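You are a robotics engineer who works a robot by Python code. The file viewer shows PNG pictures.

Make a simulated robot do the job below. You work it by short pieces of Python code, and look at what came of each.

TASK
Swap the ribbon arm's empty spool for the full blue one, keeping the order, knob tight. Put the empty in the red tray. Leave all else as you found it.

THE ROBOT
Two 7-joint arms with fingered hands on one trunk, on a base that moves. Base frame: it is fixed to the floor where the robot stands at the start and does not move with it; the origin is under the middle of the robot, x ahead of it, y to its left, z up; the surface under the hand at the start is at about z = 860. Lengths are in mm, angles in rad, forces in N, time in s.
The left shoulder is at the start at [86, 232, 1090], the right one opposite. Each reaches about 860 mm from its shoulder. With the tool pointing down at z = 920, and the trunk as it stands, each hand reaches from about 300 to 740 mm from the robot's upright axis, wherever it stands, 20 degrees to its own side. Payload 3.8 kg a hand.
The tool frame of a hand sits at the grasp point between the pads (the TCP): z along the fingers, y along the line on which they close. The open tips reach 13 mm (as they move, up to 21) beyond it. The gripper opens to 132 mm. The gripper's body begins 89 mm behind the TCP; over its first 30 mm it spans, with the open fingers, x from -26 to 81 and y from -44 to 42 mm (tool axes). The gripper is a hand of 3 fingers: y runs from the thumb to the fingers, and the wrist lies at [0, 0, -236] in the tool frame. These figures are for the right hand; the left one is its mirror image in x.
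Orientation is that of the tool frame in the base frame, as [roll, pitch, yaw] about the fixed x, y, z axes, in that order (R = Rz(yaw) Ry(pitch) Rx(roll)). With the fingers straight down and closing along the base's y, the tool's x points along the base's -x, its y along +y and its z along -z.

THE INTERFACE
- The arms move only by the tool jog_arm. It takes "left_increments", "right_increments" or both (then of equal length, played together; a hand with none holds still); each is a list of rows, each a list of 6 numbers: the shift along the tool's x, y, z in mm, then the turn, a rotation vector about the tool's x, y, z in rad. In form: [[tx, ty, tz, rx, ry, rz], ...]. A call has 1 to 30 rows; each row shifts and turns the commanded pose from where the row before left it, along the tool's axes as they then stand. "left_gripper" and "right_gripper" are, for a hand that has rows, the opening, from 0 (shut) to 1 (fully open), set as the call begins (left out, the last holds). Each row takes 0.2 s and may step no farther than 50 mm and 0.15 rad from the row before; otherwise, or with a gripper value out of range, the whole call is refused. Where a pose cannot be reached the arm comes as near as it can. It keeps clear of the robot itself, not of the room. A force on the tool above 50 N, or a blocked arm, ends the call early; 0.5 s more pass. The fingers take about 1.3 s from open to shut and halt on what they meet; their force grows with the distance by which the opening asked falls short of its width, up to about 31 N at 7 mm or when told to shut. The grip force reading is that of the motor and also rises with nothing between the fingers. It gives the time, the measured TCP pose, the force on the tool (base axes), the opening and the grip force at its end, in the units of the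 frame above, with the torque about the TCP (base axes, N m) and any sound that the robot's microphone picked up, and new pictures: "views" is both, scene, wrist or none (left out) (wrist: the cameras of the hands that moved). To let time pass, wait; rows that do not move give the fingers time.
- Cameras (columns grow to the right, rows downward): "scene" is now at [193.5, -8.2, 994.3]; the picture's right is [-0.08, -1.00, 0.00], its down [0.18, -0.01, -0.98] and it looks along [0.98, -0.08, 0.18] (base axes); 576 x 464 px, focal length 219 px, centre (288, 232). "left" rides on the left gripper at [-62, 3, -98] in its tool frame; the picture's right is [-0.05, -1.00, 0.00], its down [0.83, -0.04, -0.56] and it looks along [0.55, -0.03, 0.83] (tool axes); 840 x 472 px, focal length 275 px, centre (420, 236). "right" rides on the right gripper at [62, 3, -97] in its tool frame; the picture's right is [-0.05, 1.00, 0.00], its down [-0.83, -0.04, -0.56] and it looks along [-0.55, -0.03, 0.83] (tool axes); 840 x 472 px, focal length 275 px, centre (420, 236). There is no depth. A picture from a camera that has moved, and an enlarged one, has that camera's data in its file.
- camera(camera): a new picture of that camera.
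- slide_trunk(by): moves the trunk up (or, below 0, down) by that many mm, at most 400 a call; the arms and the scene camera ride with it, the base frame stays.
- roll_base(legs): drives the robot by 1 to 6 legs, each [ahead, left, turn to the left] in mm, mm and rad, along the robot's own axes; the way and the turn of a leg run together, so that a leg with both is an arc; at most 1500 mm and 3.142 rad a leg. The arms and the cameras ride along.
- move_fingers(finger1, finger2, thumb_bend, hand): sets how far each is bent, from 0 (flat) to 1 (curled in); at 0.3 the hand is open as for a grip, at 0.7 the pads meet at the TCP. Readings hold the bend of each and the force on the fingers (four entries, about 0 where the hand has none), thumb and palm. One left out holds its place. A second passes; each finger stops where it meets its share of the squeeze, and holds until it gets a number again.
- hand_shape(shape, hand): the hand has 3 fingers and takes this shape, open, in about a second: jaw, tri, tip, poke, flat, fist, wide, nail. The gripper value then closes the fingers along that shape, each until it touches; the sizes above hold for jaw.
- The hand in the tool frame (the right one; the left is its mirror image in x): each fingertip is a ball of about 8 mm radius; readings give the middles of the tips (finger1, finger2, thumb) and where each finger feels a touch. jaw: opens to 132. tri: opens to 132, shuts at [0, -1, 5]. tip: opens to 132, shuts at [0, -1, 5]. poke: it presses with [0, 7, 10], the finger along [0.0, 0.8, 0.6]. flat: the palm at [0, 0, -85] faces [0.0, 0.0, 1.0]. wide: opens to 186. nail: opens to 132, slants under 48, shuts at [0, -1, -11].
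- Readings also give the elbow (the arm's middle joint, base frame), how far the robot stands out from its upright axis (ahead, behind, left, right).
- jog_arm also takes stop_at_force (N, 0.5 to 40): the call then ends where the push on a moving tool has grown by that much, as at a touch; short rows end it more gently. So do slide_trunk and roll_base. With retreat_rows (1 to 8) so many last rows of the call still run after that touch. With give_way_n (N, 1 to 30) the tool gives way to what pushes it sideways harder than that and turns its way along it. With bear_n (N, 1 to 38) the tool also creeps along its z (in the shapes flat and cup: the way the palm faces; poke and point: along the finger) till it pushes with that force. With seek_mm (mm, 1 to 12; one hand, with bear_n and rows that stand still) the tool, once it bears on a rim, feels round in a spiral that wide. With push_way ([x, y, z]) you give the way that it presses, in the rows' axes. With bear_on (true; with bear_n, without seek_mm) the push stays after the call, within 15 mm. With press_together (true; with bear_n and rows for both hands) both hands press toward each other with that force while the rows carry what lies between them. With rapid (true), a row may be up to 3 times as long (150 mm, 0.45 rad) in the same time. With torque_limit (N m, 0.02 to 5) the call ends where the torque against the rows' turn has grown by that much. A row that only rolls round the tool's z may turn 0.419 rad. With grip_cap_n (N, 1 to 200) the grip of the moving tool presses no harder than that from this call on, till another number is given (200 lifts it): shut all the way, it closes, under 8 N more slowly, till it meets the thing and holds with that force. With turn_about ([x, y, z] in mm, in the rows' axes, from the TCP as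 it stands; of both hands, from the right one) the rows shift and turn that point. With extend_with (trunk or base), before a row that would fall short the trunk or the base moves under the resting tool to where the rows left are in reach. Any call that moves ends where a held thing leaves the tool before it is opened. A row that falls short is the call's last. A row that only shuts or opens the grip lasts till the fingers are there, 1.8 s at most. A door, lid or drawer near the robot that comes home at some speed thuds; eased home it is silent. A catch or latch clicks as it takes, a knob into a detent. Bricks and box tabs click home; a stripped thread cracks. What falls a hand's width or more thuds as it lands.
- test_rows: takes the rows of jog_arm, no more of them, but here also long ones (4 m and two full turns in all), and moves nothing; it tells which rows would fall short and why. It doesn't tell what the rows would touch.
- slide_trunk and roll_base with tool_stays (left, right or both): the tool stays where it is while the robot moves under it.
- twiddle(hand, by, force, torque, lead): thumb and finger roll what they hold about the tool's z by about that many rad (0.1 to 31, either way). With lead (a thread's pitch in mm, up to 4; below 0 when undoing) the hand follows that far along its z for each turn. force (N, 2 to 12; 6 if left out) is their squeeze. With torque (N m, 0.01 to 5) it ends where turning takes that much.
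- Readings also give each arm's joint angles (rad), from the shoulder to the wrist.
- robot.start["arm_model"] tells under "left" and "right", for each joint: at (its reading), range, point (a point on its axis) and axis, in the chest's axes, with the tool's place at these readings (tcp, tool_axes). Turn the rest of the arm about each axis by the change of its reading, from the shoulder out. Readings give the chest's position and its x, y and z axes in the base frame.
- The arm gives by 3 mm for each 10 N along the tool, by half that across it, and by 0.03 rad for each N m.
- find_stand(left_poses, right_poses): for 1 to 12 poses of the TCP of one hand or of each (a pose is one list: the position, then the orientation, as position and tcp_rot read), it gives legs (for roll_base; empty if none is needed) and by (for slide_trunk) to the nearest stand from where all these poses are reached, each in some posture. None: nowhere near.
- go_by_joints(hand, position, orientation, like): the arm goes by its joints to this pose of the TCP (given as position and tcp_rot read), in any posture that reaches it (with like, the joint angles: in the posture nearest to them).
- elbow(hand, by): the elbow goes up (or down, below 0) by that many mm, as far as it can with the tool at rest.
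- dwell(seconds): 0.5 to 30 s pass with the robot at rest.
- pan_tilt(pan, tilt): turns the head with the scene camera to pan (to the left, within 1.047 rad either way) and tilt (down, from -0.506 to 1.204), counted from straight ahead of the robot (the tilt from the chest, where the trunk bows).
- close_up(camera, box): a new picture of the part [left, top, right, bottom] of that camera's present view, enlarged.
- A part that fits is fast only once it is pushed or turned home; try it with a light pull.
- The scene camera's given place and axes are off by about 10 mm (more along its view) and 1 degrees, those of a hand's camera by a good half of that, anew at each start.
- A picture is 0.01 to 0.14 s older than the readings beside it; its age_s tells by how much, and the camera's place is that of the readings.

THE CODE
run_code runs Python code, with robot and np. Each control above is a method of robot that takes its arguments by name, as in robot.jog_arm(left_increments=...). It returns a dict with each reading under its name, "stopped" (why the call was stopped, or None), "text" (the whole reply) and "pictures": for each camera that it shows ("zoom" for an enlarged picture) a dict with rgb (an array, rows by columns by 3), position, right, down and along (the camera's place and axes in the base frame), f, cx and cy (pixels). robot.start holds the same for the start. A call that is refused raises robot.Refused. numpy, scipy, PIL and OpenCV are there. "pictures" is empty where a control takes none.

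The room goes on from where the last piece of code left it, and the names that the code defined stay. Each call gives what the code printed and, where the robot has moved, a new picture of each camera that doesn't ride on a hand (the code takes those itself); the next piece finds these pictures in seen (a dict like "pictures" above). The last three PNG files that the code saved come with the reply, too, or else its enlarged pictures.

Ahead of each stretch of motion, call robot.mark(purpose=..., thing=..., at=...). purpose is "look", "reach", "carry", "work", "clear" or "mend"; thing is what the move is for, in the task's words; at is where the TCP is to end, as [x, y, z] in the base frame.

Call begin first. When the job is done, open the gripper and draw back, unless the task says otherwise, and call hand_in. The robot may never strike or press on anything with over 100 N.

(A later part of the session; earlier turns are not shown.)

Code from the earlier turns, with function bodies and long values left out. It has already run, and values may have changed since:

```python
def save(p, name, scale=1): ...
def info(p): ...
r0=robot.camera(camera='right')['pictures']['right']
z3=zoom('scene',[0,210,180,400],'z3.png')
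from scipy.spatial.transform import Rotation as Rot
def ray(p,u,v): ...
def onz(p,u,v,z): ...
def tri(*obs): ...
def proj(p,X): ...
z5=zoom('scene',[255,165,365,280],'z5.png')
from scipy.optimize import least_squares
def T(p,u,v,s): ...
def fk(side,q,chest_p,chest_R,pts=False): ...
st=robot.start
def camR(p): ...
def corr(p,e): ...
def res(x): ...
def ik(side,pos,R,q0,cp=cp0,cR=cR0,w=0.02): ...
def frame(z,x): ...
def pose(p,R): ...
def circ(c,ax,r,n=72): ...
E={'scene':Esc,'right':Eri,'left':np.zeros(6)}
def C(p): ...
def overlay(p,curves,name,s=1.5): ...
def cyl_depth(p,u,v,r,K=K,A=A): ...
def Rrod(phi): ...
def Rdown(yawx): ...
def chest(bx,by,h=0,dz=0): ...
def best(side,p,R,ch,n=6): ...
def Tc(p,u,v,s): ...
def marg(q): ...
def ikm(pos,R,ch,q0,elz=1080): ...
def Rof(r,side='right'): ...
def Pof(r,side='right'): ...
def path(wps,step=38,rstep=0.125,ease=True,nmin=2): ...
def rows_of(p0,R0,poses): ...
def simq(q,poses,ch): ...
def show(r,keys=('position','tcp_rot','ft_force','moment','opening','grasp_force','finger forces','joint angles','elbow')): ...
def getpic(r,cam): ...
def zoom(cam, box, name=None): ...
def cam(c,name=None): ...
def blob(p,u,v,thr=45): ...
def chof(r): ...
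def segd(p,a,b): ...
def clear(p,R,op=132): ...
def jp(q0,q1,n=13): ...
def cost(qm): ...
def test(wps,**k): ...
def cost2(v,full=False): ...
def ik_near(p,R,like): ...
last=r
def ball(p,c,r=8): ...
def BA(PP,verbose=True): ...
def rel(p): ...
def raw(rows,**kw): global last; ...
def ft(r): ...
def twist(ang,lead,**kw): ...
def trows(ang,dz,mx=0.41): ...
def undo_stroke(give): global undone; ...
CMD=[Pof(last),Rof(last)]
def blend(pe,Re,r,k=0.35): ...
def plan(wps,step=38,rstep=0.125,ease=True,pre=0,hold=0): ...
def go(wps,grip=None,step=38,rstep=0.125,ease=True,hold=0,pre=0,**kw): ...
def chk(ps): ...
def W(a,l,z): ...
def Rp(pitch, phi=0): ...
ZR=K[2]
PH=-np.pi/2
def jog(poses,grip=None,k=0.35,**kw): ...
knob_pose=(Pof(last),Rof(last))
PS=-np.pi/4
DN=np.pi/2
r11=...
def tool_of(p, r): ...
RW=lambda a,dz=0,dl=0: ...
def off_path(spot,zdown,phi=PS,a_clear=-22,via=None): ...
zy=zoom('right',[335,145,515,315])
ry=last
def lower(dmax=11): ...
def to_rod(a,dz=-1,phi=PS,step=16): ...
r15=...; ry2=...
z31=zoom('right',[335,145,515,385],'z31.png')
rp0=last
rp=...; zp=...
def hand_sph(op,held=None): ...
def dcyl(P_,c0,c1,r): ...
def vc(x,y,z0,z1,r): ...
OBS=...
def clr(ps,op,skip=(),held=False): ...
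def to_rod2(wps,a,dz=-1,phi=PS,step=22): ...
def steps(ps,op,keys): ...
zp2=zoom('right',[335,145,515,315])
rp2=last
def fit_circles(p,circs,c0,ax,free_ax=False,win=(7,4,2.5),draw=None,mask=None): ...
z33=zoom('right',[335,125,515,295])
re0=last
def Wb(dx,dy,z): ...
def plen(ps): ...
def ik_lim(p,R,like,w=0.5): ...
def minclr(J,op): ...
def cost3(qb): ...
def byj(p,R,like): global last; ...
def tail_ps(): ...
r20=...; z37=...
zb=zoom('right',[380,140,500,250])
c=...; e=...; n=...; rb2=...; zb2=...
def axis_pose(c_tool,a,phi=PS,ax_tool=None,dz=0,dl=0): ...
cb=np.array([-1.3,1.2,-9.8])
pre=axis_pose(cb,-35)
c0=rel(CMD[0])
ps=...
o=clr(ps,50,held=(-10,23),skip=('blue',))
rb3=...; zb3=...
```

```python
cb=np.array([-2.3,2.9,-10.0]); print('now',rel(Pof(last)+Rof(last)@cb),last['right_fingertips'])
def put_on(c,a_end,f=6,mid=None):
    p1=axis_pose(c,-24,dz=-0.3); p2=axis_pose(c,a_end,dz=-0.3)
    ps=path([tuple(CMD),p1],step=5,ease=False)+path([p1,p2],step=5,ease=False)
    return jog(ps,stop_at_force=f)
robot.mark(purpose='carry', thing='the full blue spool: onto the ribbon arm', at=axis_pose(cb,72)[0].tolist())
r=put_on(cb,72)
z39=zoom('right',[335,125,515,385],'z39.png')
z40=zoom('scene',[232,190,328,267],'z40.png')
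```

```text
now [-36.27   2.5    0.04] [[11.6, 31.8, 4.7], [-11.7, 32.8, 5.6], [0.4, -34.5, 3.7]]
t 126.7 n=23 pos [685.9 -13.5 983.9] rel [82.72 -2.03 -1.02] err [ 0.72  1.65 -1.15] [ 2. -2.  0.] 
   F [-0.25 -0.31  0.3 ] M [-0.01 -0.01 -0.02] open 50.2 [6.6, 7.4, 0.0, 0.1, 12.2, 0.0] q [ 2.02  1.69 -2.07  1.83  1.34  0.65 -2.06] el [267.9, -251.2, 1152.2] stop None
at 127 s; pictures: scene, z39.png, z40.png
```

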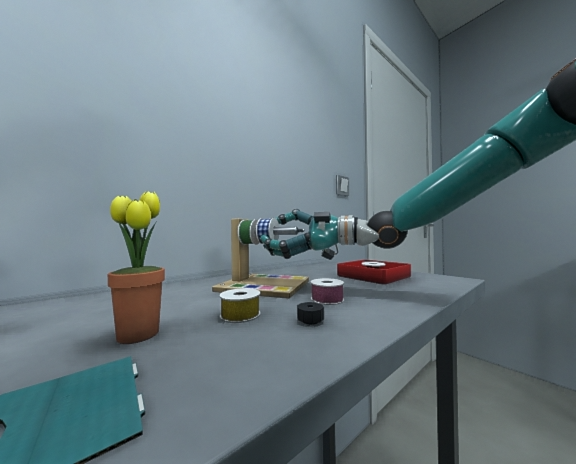

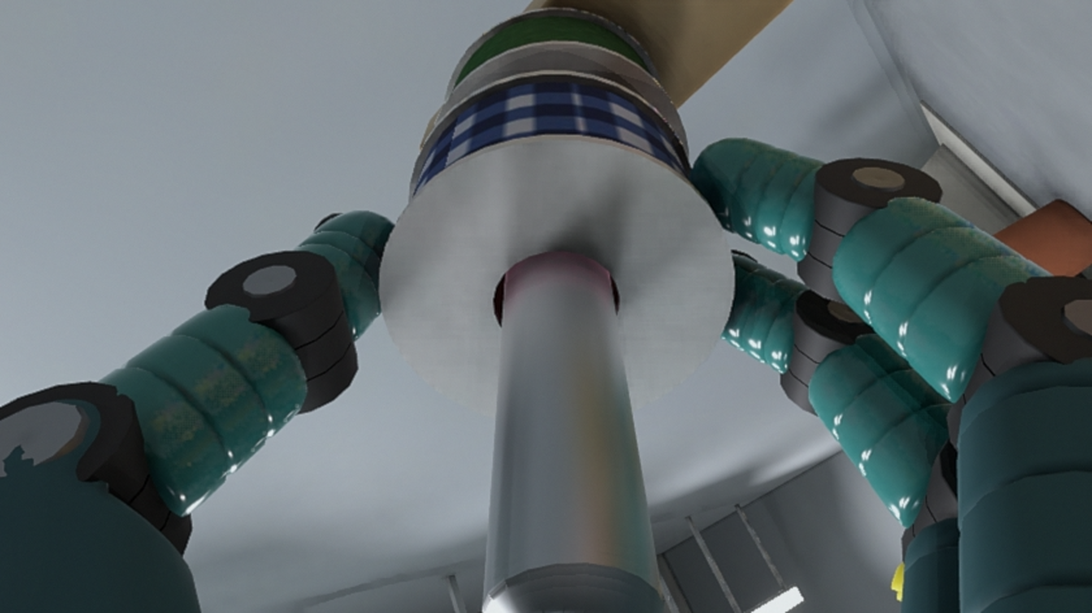

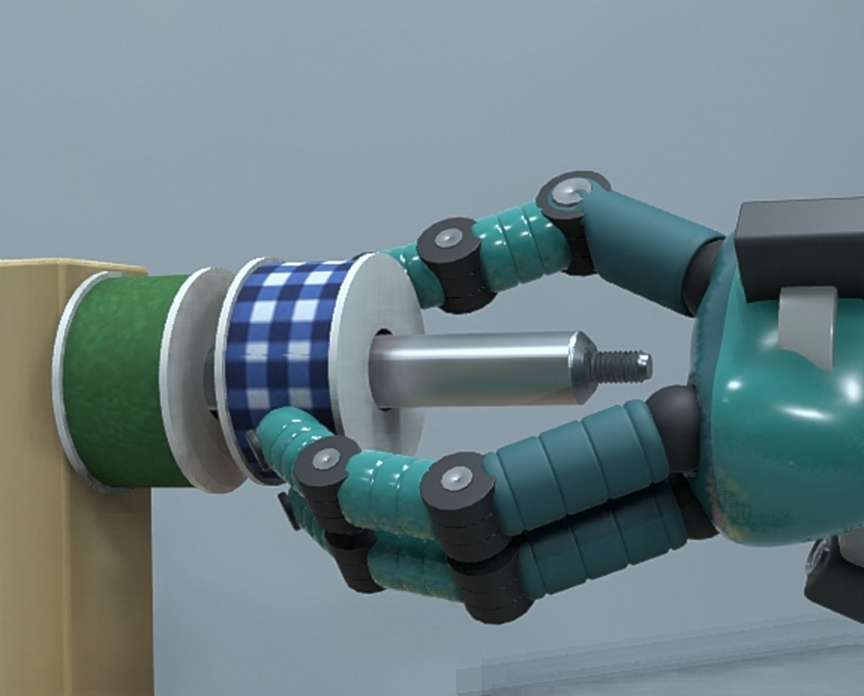

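```python
cp_=fit_circles(tool_of(zp2,rp2),[(0,28.5),(0,10.25)],[0,0,-10],[0,0,1],win=(20,8,3))[0]; PK=Pof(rp2)+Rof(rp2)@cp_
cy_=fit_circles(tool_of(r15,ry2),[(0,28.5),(0,10.25)],[0,0,-12],[0,0,1],win=(5,3,1.5))[0]; YL=Pof(ry2)+Rof(ry2)@cy_
print(PK,YL,cy_)
OBS['blue']=(RW(73,-1.5),RW(106,-1.5),29)
Rd=Rp(DN,PS); gp=PK-Rd@np.array([0,0.7,-10]); gp[2]=882.6; g=rel(gp)
def from_rod(wps,step=24):
    c=rel(CMD[0]); ps=path([tuple(CMD),(W(-8,c[1]*0.5,ZR-0.5),CMD[1])],step=step,ease=False)
    return ps+path([ps[-1]]+wps,ease=False)
ps=from_rod([(W(-45,10,ZR-3),Rp(0.2,PS)),(W(g[0]-22,g[1]-8,938),Rp(1.15,PS)),(W(g[0]-2,g[1]+1,910),Rp(DN-0.05,PS))])
ps+=path([ps[-1],(W(g[0],g[1],897),Rd),(gp,Rd)],step=11,ease=False)
ps=[tuple(CMD)]+ps
o=clr(ps,77); steps(ps,77,['stud','pink'])
if chk(ps):
    robot.mark(purpose='clear', thing='the blue spool', at=W(-8,0,ZR).tolist())
    r=jog(ps[:1],grip=0.585,k=0)
    robot.mark(purpose='reach', thing='the pink spool', at=gp.tolist())
    r=jog(ps[1:])
    zq=zoom('right',[335,145,515,315])
    c,ax,e,n=fit_circles(tool_of(zq,last),[(0,28.5),(0,10.25)],[0,0.5,-10],[0,0,1],win=(25,10,3),draw='o1.png'); print('before',c,e,n)
```

```text
[543.27 -50.77 892.5 ] [559.38 103.82 892.13] [  0.75  -1.73 -12.33]
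{'stud': (6, 0.0), 'rod': (19, 0.0), 'green': (27, 0.0), 'knob': (37, 20.0), 'pink': (8, 18.0), 'blue': (7, 0.5), 'table': (9, 20.0)}
stud [6, 28, 39, 34, 35, 39, 42, 41, 41, 41, 42, 43, 44, 41, 39, 28, 17, 16, 20, 24, 30]
pink [52, 40, 27, 22, 22, 28, 33, 33, 33, 30, 29, 29, 30, 31, 30, 26, 20, 11, 8, 8, 8]
21 every row is in reach
t 127.9 n=1 pos [685.6 -13.6 984.1] rel [82.43 -1.91 -0.82] err [ 0.17  1.19 -0.55] [ 1. -1.  0.] 
   F [-0.79  0.14 -0.8 ] M [ 0.02 -0.04 -0.01] open 76.6 [0.1, 0.1, 0.1, 0.0, 0.0, 0.0] q [ 2.02  1.69 -2.07  1.84  1.34  0.65 -2.06] el [267.9, -251.2, 1152.2] stop None
t 132.3 n=20 pos [542.6 -51.  880.7] rel [ -51.76   60.07 -104.22] err [-1.16  0.75 -1.9 ] [ 1. -5. -3.] 
   F [0.32 0.39 0.2 ] M [-0.    0.01  0.01] open 76.7 [0.0, 0.0, 0.0, 0.0, 0.0, 0.0] q [-0.25  2.53  0.42  1.77 -0.86  0.99  0.56] el [299.0, -147.3, 1264.5] stop None
before [  0.68  -1.21 -12.55] 0.25363447800989797 238
at 132 s; pictures: scene, o1.png
```

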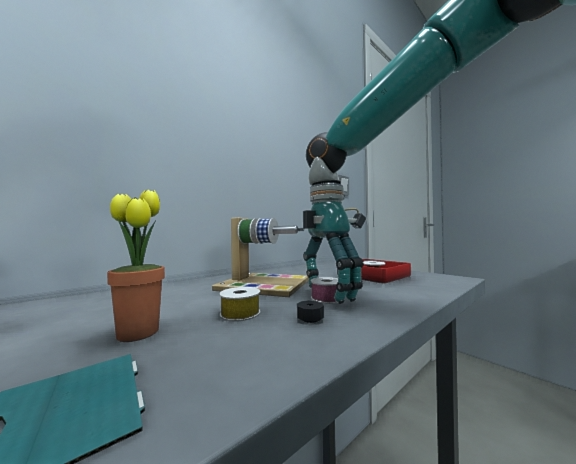

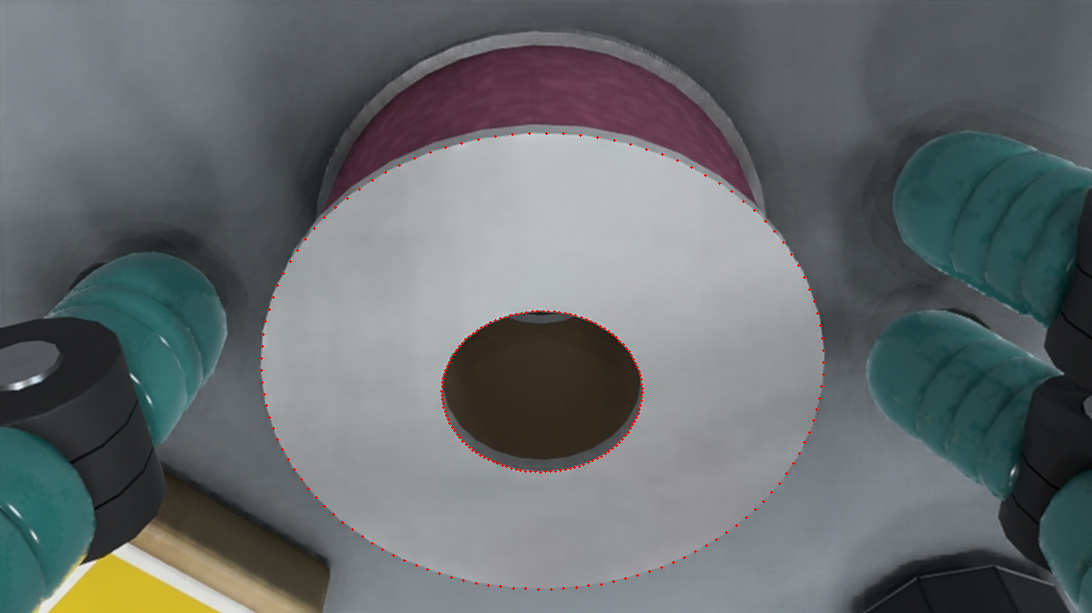

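```python
r=jog([tuple(CMD)]*2,grip=0.0,grip_cap_n=14)
zq2=zoom('right',[335,145,515,315])
cp2,ax,e,n=fit_circles(tool_of(zq2,last),[(0,28.5),(0,10.25)],c,[0,0,1],win=(25,10,3)); print('after',cp2,e,n)
pre=axis_pose(cp2,-35); g=rel(CMD[0])
ps=plan([(W(g[0]-3,g[1],905),Rp(DN-0.06,PS)),(W(-70,48,940),Rp(1.1,PS)),(W(-46,8,ZR-2),Rp(0.17,PS)),pre],step=38)
o=clr(ps,50,held=(-12.5,20.5),skip=('pink',))
if chk(ps) and last['right_opening']>46 and min(v[0] for k,v in o.items() if k not in('table',))>8:
    robot.mark(purpose='carry', thing='the pink spool: onto the ribbon arm', at=axis_pose(cp2,54)[0].tolist())
    r=jog(ps)
    zq3=zoom('right',[335,125,515,315])
    cp3,ax,e,n=fit_circles(tool_of(zq3,last),[(0,28.5),(0,10.25)],cp2,[0,0,1],free_ax=True,win=(15,6,3),draw='o1.png'); print('in hand',cp3,ax,e,n,rel(Pof(last)+Rof(last)@cp3))
    z41=zoom('scene',[262,190,358,267],'z41.png')
```

```text
t 134.3 n=2 pos [542.7 -50.9 880.9] rel [ -51.62   60.09 -104.02] err [-0.61  0.5  -1.04] [ 1. -3. -2.] 
   F [-0.44  0.1   0.3 ] M [0.   0.04 0.01] open 50.2 [6.2, 6.6, 0.0, 0.0, 12.8, 0.1] q [-0.25  2.53  0.42  1.77 -0.86  0.99  0.56] el [302.5, -148.8, 1263.3] stop None
after [  0.68   0.54 -12.95] 0.4323985848413177 229
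{'stud': (21, 1.0), 'rod': (29, 13.0), 'table': (17, 0.0)}
14 every row is in reach
t 137.5 n=14 pos [604.8 -78.1 985.6] rel [-20.95  -0.38   0.68] err [ 1.1  -0.48 -0.19] [-1.  1. -1.] 
   F [0.  0.  0.1] M [-0.01 -0.   -0.02] open 50.2 [6.6, 6.8, 0.1, 0.0, 12.6, 0.0] q [ 0.37  0.84  0.54  1.93 -1.25  0.83 -0.04] el [153.8, -211.0, 852.1] stop None
in hand [  0.01   3.27 -12.4 ] [-0.04  0.    1.  ] 0.3044203076956915 176 [-33.35   1.93  -1.64]
at 138 s; pictures: scene, o1.png, z41.png
```

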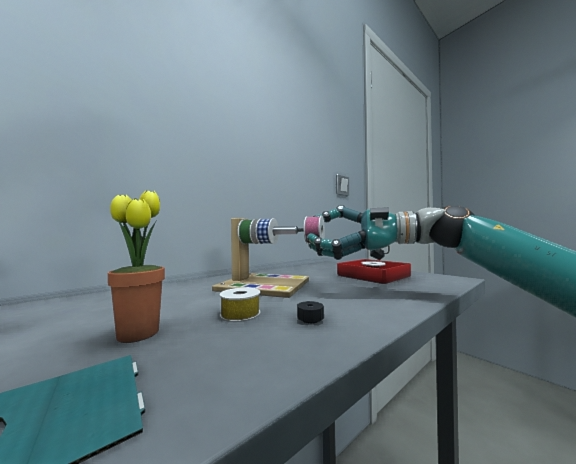

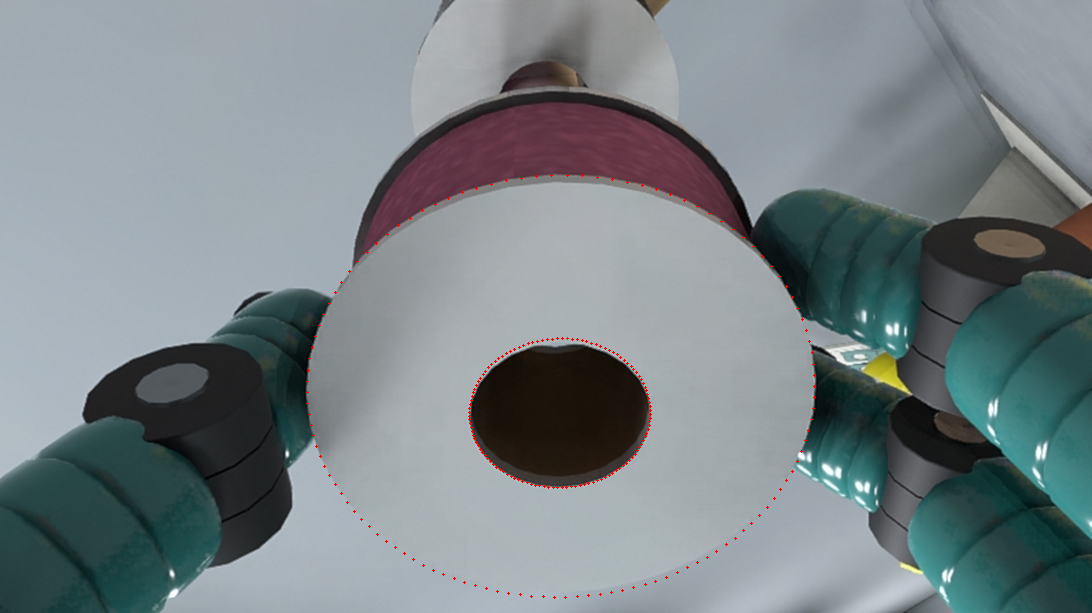

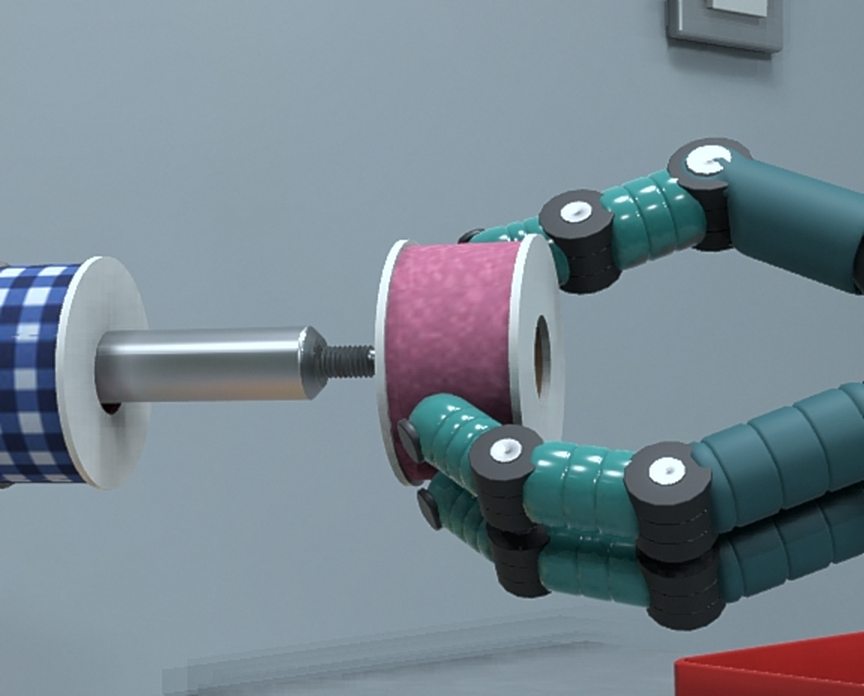

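```python
cp3,ax,e,n=fit_circles(tool_of(zq3,last),[(0,28.5),(0,10.25)],[-0.8,3.2,-12.9],[0,0,1],win=(4,3)); print(cp3,e,n,rel(Pof(last)+Rof(last)@cp3))
robot.mark(purpose='carry', thing='the pink spool: onto the ribbon arm', at=axis_pose(cp3,54.5)[0].tolist())
r=put_on(cp3,57,f=4); print('front face',rel(Pof(last)+Rof(last)@cp3))
z42=zoom('right',[335,125,515,385],'z42.png')
z43=zoom('scene',[232,190,328,267],'z43.png')
```

```text
[ -0.35   3.27 -12.37] 0.2849998150963359 205 [-33.31   2.2   -1.38]
t 142.3 n=20 pos [673.4 -24.1 986.6] rel [66.34 -2.27  1.68] err [-3.03  0.3  -0.09] [-0.  2. -1.] 
   F [-0.82 -0.36 -0.9 ] M [0.   0.   0.05] open 50.2 [7.5, 7.7, 0.0, 0.0, 13.1, 0.0] q [ 0.6   0.88  0.29  1.84 -1.4   0.69  0.06] el [225.4, -199.5, 859.8] stop stopped in row 20 (right hand): the force on the tool changed by as much as was asked; the commanded pose now lies on the row's line, as far along as the tool got
  > stopped in row 20 (right hand): the force on the tool changed by as much as was asked; the commanded pose now lies on the row's line, as far along as the tool got
front face [53.97  0.32 -0.36]
at 142 s; pictures: scene, z42.png, z43.png
```

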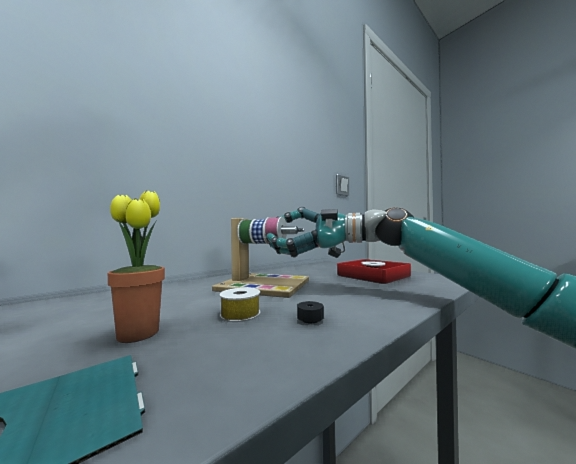

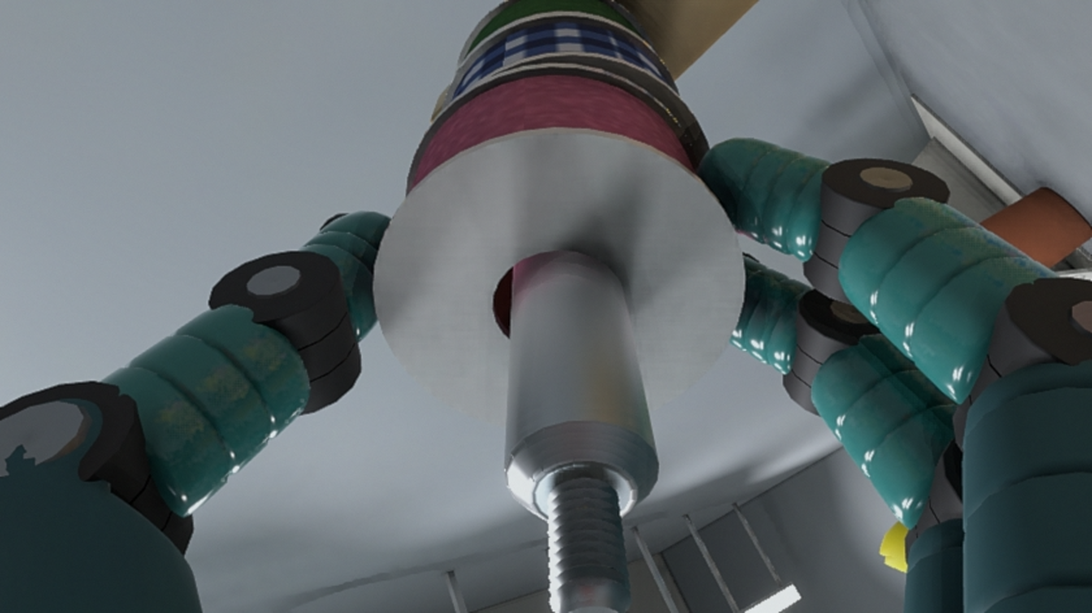

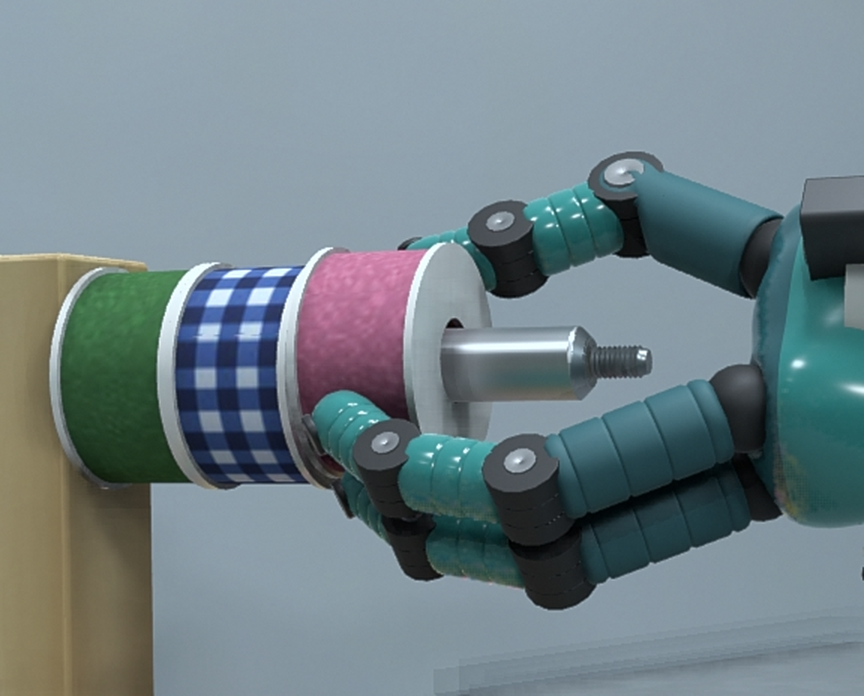

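```python
OBS['blue']=(RW(87,-1.5),RW(120,-1.5),29); OBS['pink']=(RW(54,-1.5),RW(87,-1.5),29)
gy=YL-Rd@np.array([0,1.5,-10]); gy[2]=883; g=rel(gy)
ps=from_rod([(W(-38,18,ZR-2),Rp(0.2,PS)),(W(g[0]-45,g[1]-28,950),Rp(1.25,PS)),(W(g[0]-2,g[1]-1,915),Rp(DN-0.04,PS))])
ps+=path([ps[-1],(W(g[0],g[1],899),Rd),(gy,Rd)],step=12,ease=False)
ps=[tuple(CMD)]+ps
o=clr(ps,77)
if chk(ps) and min(v[0] for v in o.values())>4:
    robot.mark(purpose='clear', thing='the pink spool', at=W(-8,0,ZR).tolist())
    r=jog(ps[:1],grip=0.585,k=0)
    robot.mark(purpose='reach', thing='the yellow spool', at=gy.tolist())
    r=jog(ps[1:])
    zq=zoom('right',[335,145,515,315])
    c,ax,e,n=fit_circles(tool_of(zq,last),[(0,28.5),(0,10.25)],[0,1.5,-10],[0,0,1],win=(25,10,3),draw='o1.png'); print('before',c,e,n)
```

```text
{'stud': (21, 0.0), 'rod': (28, 0.5), 'tulN': (39, 20.0), 'yellow': (7, 20.0), 'pink': (6, 0.0), 'blue': (13, 0.0), 'table': (9, 20.0)}
21 every row is in reach
t 143.6 n=1 pos [673.8 -23.9 986.7] rel [66.77 -2.37  1.78] err [0.44 0.09 0.04] [-0.  1. -1.] 
   F [-0.13  0.63  0.7 ] M [ 0.    0.   -0.01] open 75.7 [0.0, 0.0, 0.0, 0.0, 0.0, 0.1] q [ 0.6   0.88  0.28  1.84 -1.4   0.69  0.07] el [225.4, -199.5, 859.8] stop None
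t 148.7 n=20 pos [562.5 103.7 884.6] rel [  61.91  166.88 -100.32] err [ 1.27 -1.02  1.6 ] [-0. -0.  1.] 
   F [ 0.37  0.6  -0.2 ] M [ 0.   -0.01  0.04] open 76.0 [0.0, 0.0, 0.1, 0.1, 0.0, 0.0] q [ 1.7   1.09 -0.97  1.84 -1.57  1.75  1.22] el [409.5, -146.7, 1066.6] stop None
before [-0.31  3.22 -7.4 ] 0.1853929058744373 230
at 149 s; pictures: scene, o1.png
```

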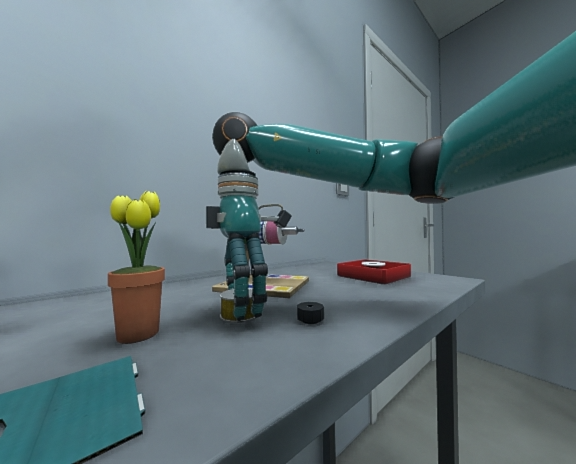

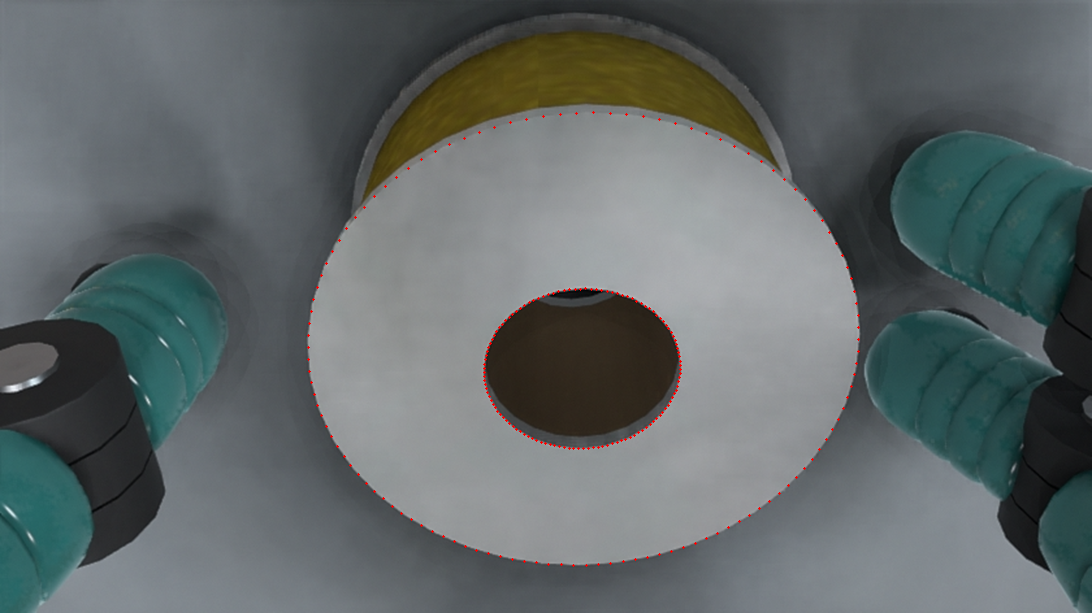

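```python
t_=(CMD[0]+CMD[1]@np.array([-0.3,1.5,2.6]),CMD[1])
r=jog([t_]*3,grip=0.0,grip_cap_n=14)
zq2=zoom('right',[335,145,515,315])
cy2,ax,e,n=fit_circles(tool_of(zq2,last),[(0,28.5),(0,10.25)],[0,1.5,-10],[0,0,1],win=(25,10,3)); print('after',cy2,e,n)
pre=axis_pose(cy2+[0,1,0],-35); g=rel(CMD[0])
ps=plan([(W(g[0]-3,g[1]-1,908),Rp(DN-0.04,PS)),(W(g[0]-55,g[1]-35,948),Rp(1.2,PS)),(W(-45,18,ZR-2),Rp(0.18,PS)),pre],step=38)
o=clr(ps,50,held=(-10,23),skip=('yellow',))
if chk(ps) and last['right_opening']>46 and min(v[0] for k,v in o.items() if k not in('table',))>8:
    robot.mark(purpose='carry', thing='the yellow spool: onto the ribbon arm', at=axis_pose(cy2,21)[0].tolist())
    r=jog(ps)
    zq3=zoom('right',[335,125,515,315])
    cy3,ax,e,n=fit_circles(tool_of(zq3,last),[(0,28.5),(0,10.25)],cy2+[0,1,0],[0,0,1],win=(12,5,3),draw='o1.png'); print('in hand',cy3,ax,e,n,rel(Pof(last)+Rof(last)@cy3))
    z44=zoom('scene',[262,190,358,267],'z44.png')
```

```text
t 149.7 n=3 pos [559.8 104.5 880.5] rel [  60.33  169.22 -104.42] err [ 0.1   0.4  -0.46] [ 1. -2.  0.] 
   F [ 0.11  0.3  -0.2 ] M [-0.    0.03  0.03] open 53.4 [0.4, 0.6, 0.0, 0.1, 0.8, 0.0] q [ 1.7   1.09 -0.97  1.84 -1.58  1.74  1.23] el [411.8, -150.9, 1066.9] stop None
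after [ -0.89   1.61 -12.13] 0.2030026839389052 228
{'stud': (23, 14.0), 'rod': (27, 14.0), 'knob': (39, 2.5), 'table': (13, 0.0)}
15 every row is in reach
t 153.2 n=15 pos [605.5 -80.6 985.7] rel [-22.    -2.75   0.78] err [ 0.87 -0.27 -0.44] [ 1. -3. -0.] 
   F [ 0.04 -0.42 -0.1 ] M [-0.04 -0.02 -0.03] open 48.9 [7.2, 7.1, 0.1, 0.0, 12.7, 0.0] q [ 2.5   2.01 -2.58  1.92  0.94  0.68 -1.81] el [172.9, -276.2, 1145.7] stop None
in hand [  0.67   1.76 -13.13] [-0.  0.  1.] 0.2615562491190427 202 [-35.12  -1.97  -0.98]
at 153 s; pictures: scene, o1.png, z44.png
```

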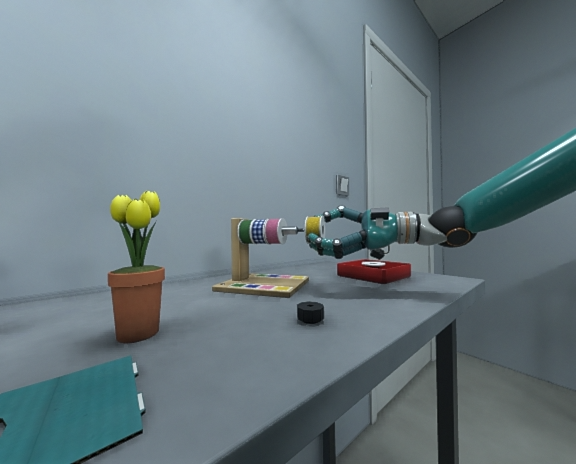

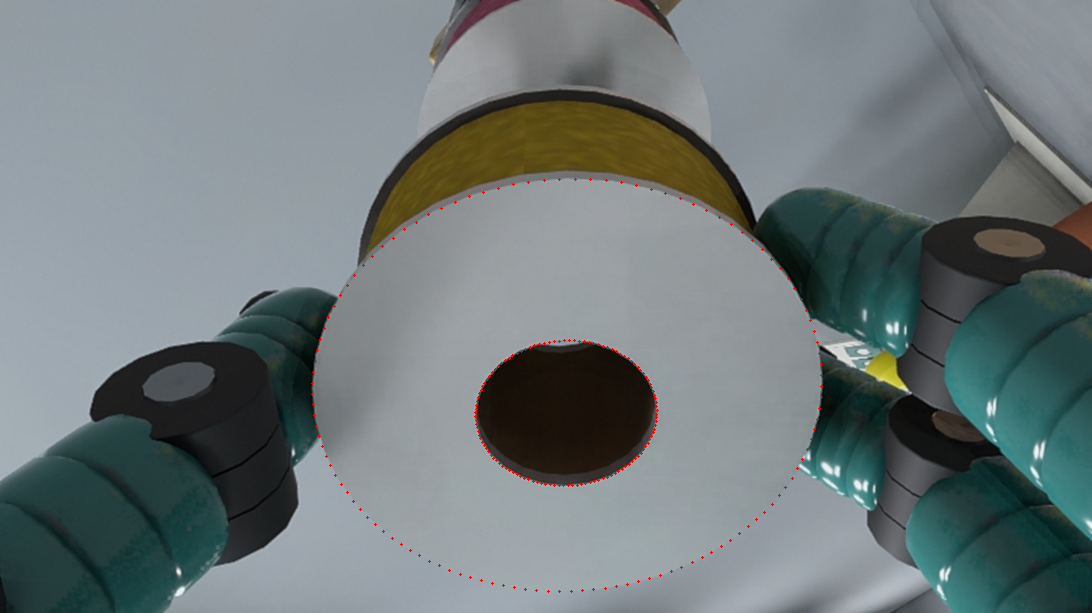

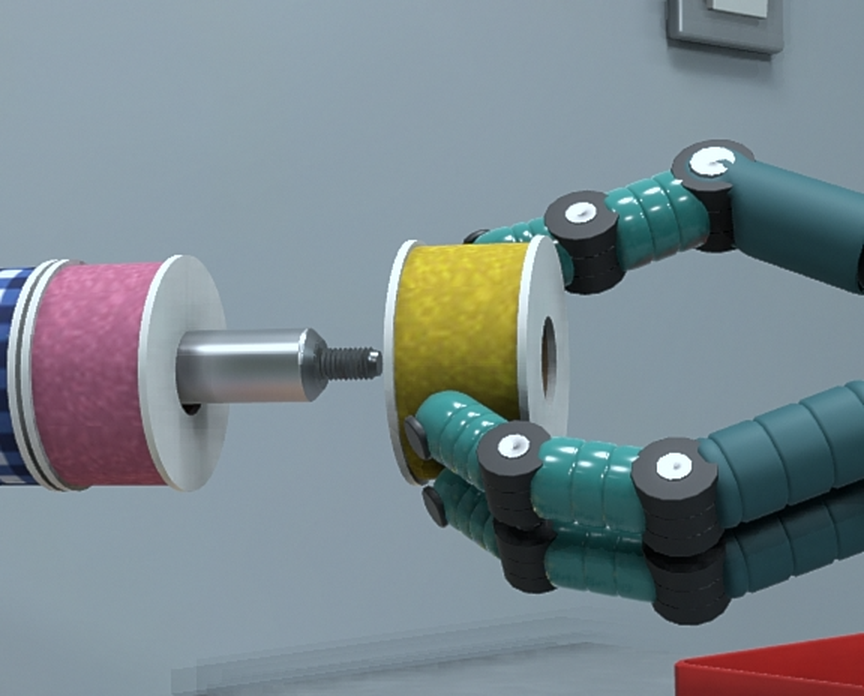

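```python
pairs=[(r0,st),(z33,re0),(zp2,rp2),(r15,ry2),(zb2,rb2),(z31,rp0),(zb3,rb3),(zq3,last),(zy,ry),(zp,rp)]
tt_=[]; rr_=[]
for p,r_ in pairs:
    R=Rof(r_); t=R.T@(np.array(p['position'])-Pof(r_)); Rc=R.T@camR(p); tt_.append(t); rr_.append(Rc); print(t,(Rot.from_matrix(Rc@rr_[0].T).as_rotvec()*1000).round(1))
Tc_t=np.median(np.array(tt_[:6]),0); Tc_R=Rot.from_matrix(rr_[:6]).mean().as_matrix(); print(Tc_t)
def tcp_from(p):
    R=camR(p)@Tc_R.T; return np.array(p['position'])-R@Tc_t,R
def intool(p):
    q=dict(p); q['position']=Tc_t; q['right'],q['down'],q['along']=Tc_R.T; return corr(q,E['right'])
cy3,ax,e,n=fit_circles(intool(zq3),[(0,28.5),(0,10.25)],cy3+[0,1,0],[0,0,1],win=(12,5,3)); pn,Rn=tcp_from(zq3); print(cy3,e,rel(pn),rel(Pof(last)),rel(CMD[0]),rel(pn+Rn@cy3))
```

```text
[ 62.2    2.89 -97.46] [0. 0. 0.]
[ 61.27   4.09 -96.59] [ 1.6 -1.8 -2.1]
[ 61.13   3.4  -98.02] [-0.5  2.3 -0.7]
[ 63.53   2.69 -97.61] [ 2.7 -2.8  0.2]
[ 63.3    3.41 -98.76] [-0.9 -0.3  1. ]
[ 61.68   4.01 -97.4 ] [1.5 0.6 0.5]
[ 62.59   5.07 -98.67] [-0.5 -2.3  0.8]
[ 62.91   3.01 -98.23] [-1.4 -2.1 -1.4]
[ 62.03   5.06 -98.27] [ 2.5 -4.4  1.4]
[ 61.38   2.08 -97.88] [-0.5 -0.7 -1.1]
[ 61.94   3.4  -97.53]
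[ -0.18   1.89 -12.28] 0.2519478067933704 [-22.79  -3.39   0.29] [-22.    -2.75   0.78] [-22.56  -2.57   1.06] [-35.07  -1.96  -0.95]
at 153 s; pictures: none, as the robot has not moved
```

```python
robot.mark(purpose='carry', thing='the yellow spool: onto the ribbon arm', at=axis_pose(cy3,21.5)[0].tolist())
r=put_on(cy3,25,f=4); print('front face',rel(Pof(last)+Rof(last)@cy3))
z45=zoom('right',[335,125,515,385],'z45.png')
z46=zoom('scene',[232,190,328,267],'z46.png')
```

```text
t 156.6 n=13 pos [648.5 -44.3 986.9] rel [34.27 -2.04  1.98] err [-3.01 -0.58  1.07] [ 1. -3. -0.] 
   F [-1.09  0.25 -0.7 ] M [0.01 0.   0.02] open 48.9 [7.6, 7.2, 0.1, 0.0, 13.1, 0.0] q [ 2.09  1.82 -2.16  1.91  1.22  0.67 -1.99] el [230.7, -261.5, 1157.5] stop stopped in row 13 (right hand): the force on the tool changed by as much as was asked; the commanded pose now lies on the row's line, as far along as the tool got
  > stopped in row 13 (right hand): the force on the tool changed by as much as was asked; the commanded pose now lies on the row's line, as far along as the tool got
front face [22.   -0.57  0.74]
at 157 s; pictures: scene, z45.png, z46.png
```

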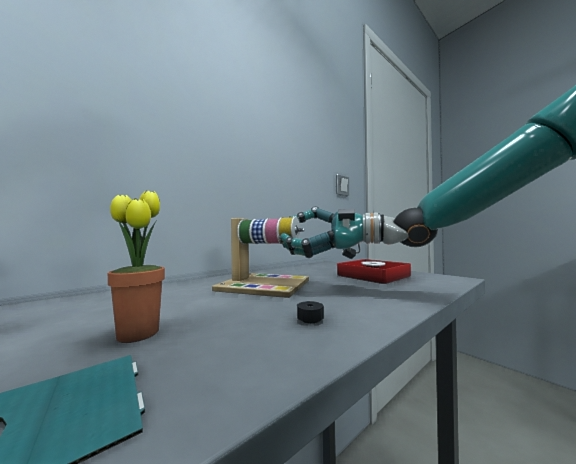

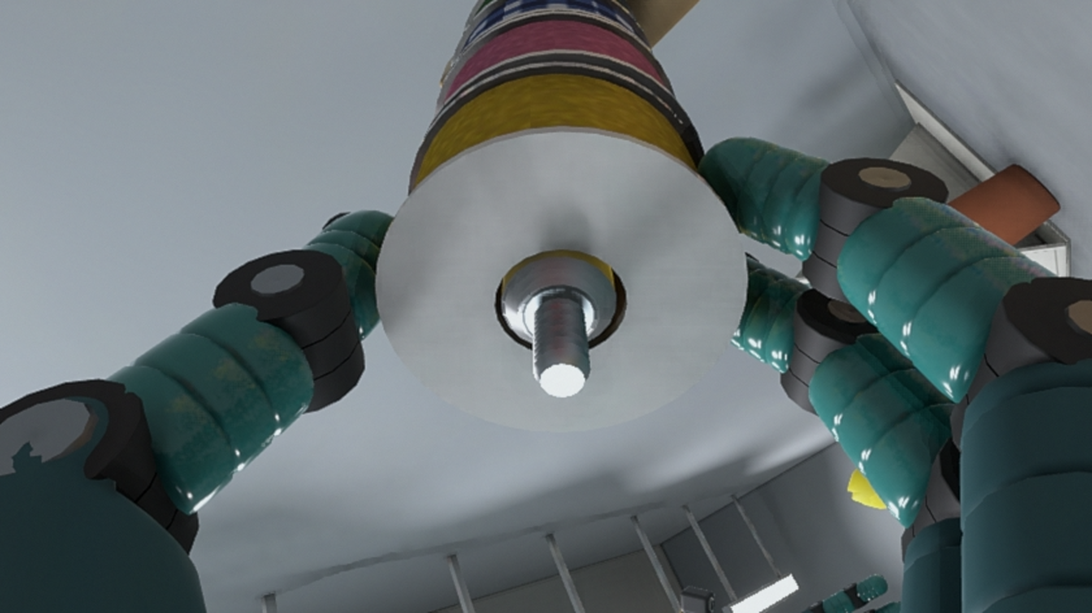

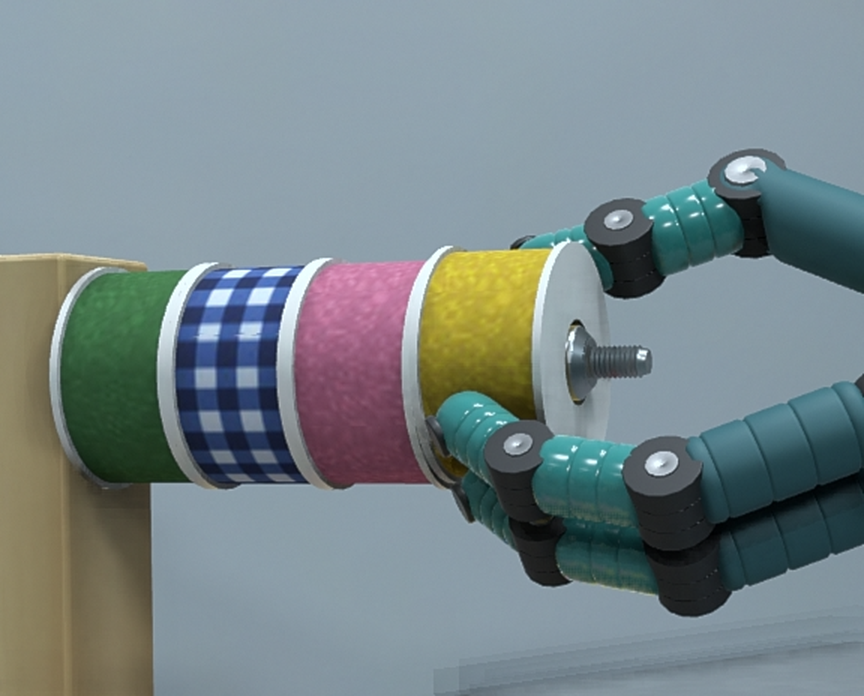

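```python
OBS['yellow']=(RW(22,-1.5),RW(54,-1.5),29)
KN_=onz(*Tc(r11,638.5,357.5,1.5),880); print(KN_,knob_pose[0], onz(intool(r11),638.5/1.5,357.5/1.5,-0.8))
KN_=(KN_+knob_pose[0]+knob_pose[1]@onz(intool(r11),638.5/1.5,357.5/1.5,-0.8))/2
PK2=PH+np.radians(18); Rk=Rp(DN,PK2); gk=KN_.copy(); gk[2]=880.5; g=rel(gk); print(g)
ps=from_rod([(W(-40,22,ZR-3),Rp(0.2,PS*1.1)),(W(g[0]-8,g[1]-30,940),Rp(1.25,PK2)),(W(g[0],g[1]-1,905),Rp(DN-0.03,PK2))],step=20)
ps+=path([ps[-1],(W(g[0],g[1],892),Rk),(gk,Rk)],step=9,ease=False)
ps=[tuple(CMD)]+ps
o=clr(ps,75)
if chk(ps) and min(v[0] for v in o.values())>3:
    robot.mark(purpose='clear', thing='the yellow spool', at=W(-8,0,ZR).tolist())
    r=jog(ps[:1],grip=0.57,k=0)
    robot.mark(purpose='reach', thing='the knob', at=gk.tolist())
    r=jog(ps[1:])
    zk=zoom('right',[365,170,490,285],'zk.png')
    print(onz(intool(zk),420,236,0))
```

```text
[485.47  32.24 880.  ] [485.4  31.4 879.2] [-0.74 -0.02 -0.8 ]
[ -43.26  160.72 -104.42]
{'stud': (31, 3.5), 'rod': (27, 0.0), 'knob': (18, 19.0), 'yellow': (6, 0.0), 'pink': (12, 0.0), 'table': (6, 19.0)}
20 every row is in reach
t 157.8 n=1 pos [648.9 -43.9 987.1] rel [34.84 -1.99  2.18] err [ 0.56 -0.32  0.89] [ 0. -2. -0.] 
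   F [-0.3  -0.53  0.4 ] M [ 0.01 -0.02 -0.04] open 75.4 [0.0, 0.0, 0.1, 0.1, 0.1, 0.0] q [ 2.09  1.82 -2.16  1.91  1.22  0.67 -1.99] el [230.7, -261.5, 1157.5] stop None
t 162.1 n=19 pos [485.2  32.3 880.8] rel [ -43.15  160.87 -104.12] err [0.11 0.15 0.3 ] [-4.  5.  1.] 
   F [ 0.31 -0.25 -0.1 ] M [-0.    0.01  0.02] open 75.3 [0.1, 0.0, 0.1, 0.0, 0.1, 0.1] q [-0.21  2.56  0.56  2.04 -0.97  0.95  0.45] el [295.8, -137.5, 1276.1] stop None
[3.84 0.88 0.  ]
at 162 s; pictures: scene, zk.png
```

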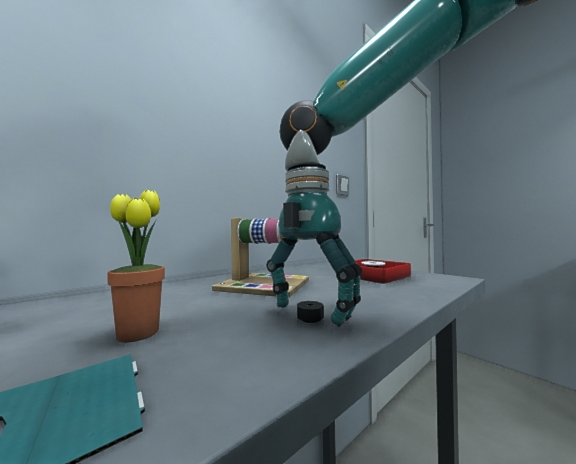

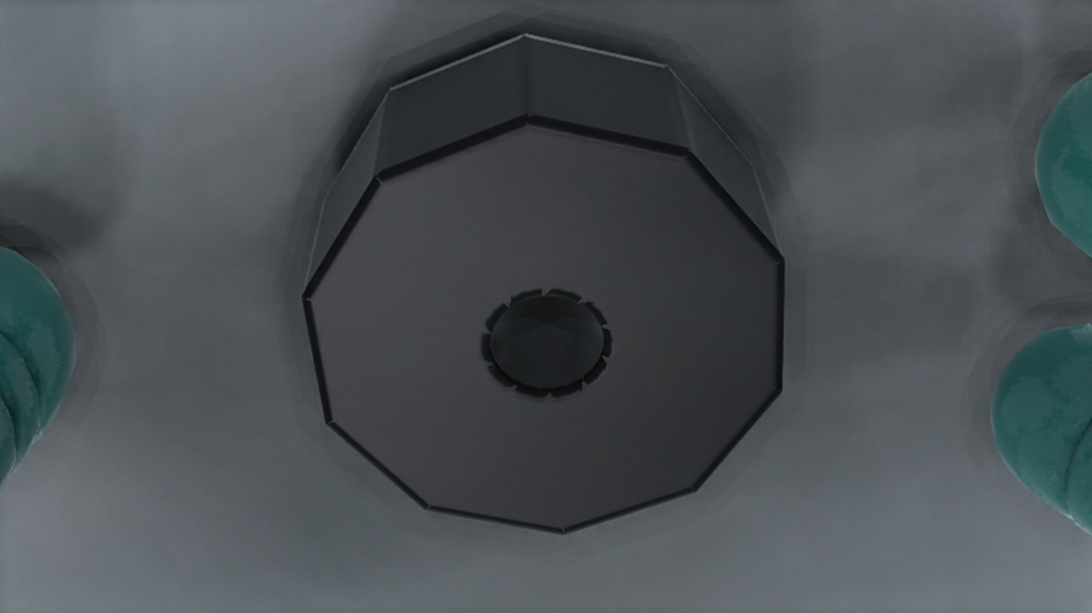

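```python
def fit_knob(p,V,Vb=None,s=1.3,rad=19.0,free=True):
    q=intool(p); V=np.array(V,float)/s
    def mod(x,i,d=0):
        R=Rot.from_rotvec([x[3],x[4],0]).as_matrix(); a=x[5]+i*np.pi/5
        return x[:3]+R@np.array([rad*np.cos(a),rad*np.sin(a),d])
    def f(x):
        o=[proj(q,mod(x,i))-v for i,v in enumerate(V) if v[0]>0]
        if Vb: o+=[proj(q,mod(x,i,x[6]))-np.array(v)/s for i,v in Vb.items()]
        return np.concatenate(o+[x[3:5]/(0.1 if free else 1e-4),[(x[6]-16)/0.3]])
    so=least_squares(f,np.array([0,0,0,0,0,0,16.])); x=so.x
    return x[:3],Rot.from_rotvec([x[3],x[4],0]).as_matrix()[:,2],np.degrees(x[5]),x[6],np.abs(so.fun).mean()
V=[(528,115),(690,149),(785,259),(782,390),(697,490),(564,533),(428,510),(327,423),(304,298),(377,176)]
Vb={0:(526,34),1:(668,66),9:(390,89)}
for rad in (18.5,19,19.5): print(rad,fit_knob(zk,V,Vb,rad=rad))
ck,axk,_,_,_=fit_knob(zk,V,Vb)
t_=(CMD[0]+CMD[1]@np.array([np.clip(ck[0],-1.5,1.5),0,np.clip(ck[2]+1.8,0,2.5)]),CMD[1])
r=jog([t_,t_],grip=0.0,grip_cap_n=22)
r=jog([tuple(CMD)],k=0.2); print(r['right_grasp_force'],r['right_fingertips'])
zk2=zoom('right',[365,170,490,285],'zk2.png')
```

```text
18.5 (array([ 0.87,  0.94, -0.48]), array([-0.01, -0.01,  1.  ]), np.float64(-2.422512124028485), np.float64(15.60758379167329), np.float64(0.4385510358510217))
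19 (array([-0.69,  0.94,  1.95]), array([-0.  , -0.01,  1.  ]), np.float64(-2.422085057104729), np.float64(15.865599492392269), np.float64(0.3720441420337846))
19.5 (array([-2.25,  0.95,  4.37]), array([-0.  , -0.01,  1.  ]), np.float64(-2.421663475106902), np.float64(16.117111204587406), np.float64(0.3568059078290925))
t 162.9 n=2 pos [484.   33.4 877.5] rel [ -43.38  162.48 -107.42] err [-0.36  1.05 -0.6 ] [-2.  3.  1.] 
   F [-0.75  1.13  0.  ] M [-0.04 -0.03  0.  ] open 57.8 [0.1, 0.1, 0.0, 0.0, 0.0, 0.1] q [-0.24  2.55  0.58  2.05 -0.99  0.96  0.47] el [299.4, -138.2, 1273.4] stop None
t 163.8 n=1 pos [484.   33.4 877.7] rel [ -43.38  162.48 -107.22] err [-0.24  0.68 -0.19] [-2.  2.  1.] 
   F [-0.17  0.27  0.9 ] M [0.02 0.02 0.01] open 28.1 [1.3, 0.9, 0.0, 0.0, 2.0, 0.0] q [-0.24  2.55  0.58  2.05 -0.99  0.96  0.47] el [299.4, -138.2, 1273.4] stop None
4.1 [[11.9, 25.2, 6.5], [-12.5, 23.0, 5.8], [0.6, -24.2, 4.3]]
at 164 s; pictures: scene, zk2.png
```

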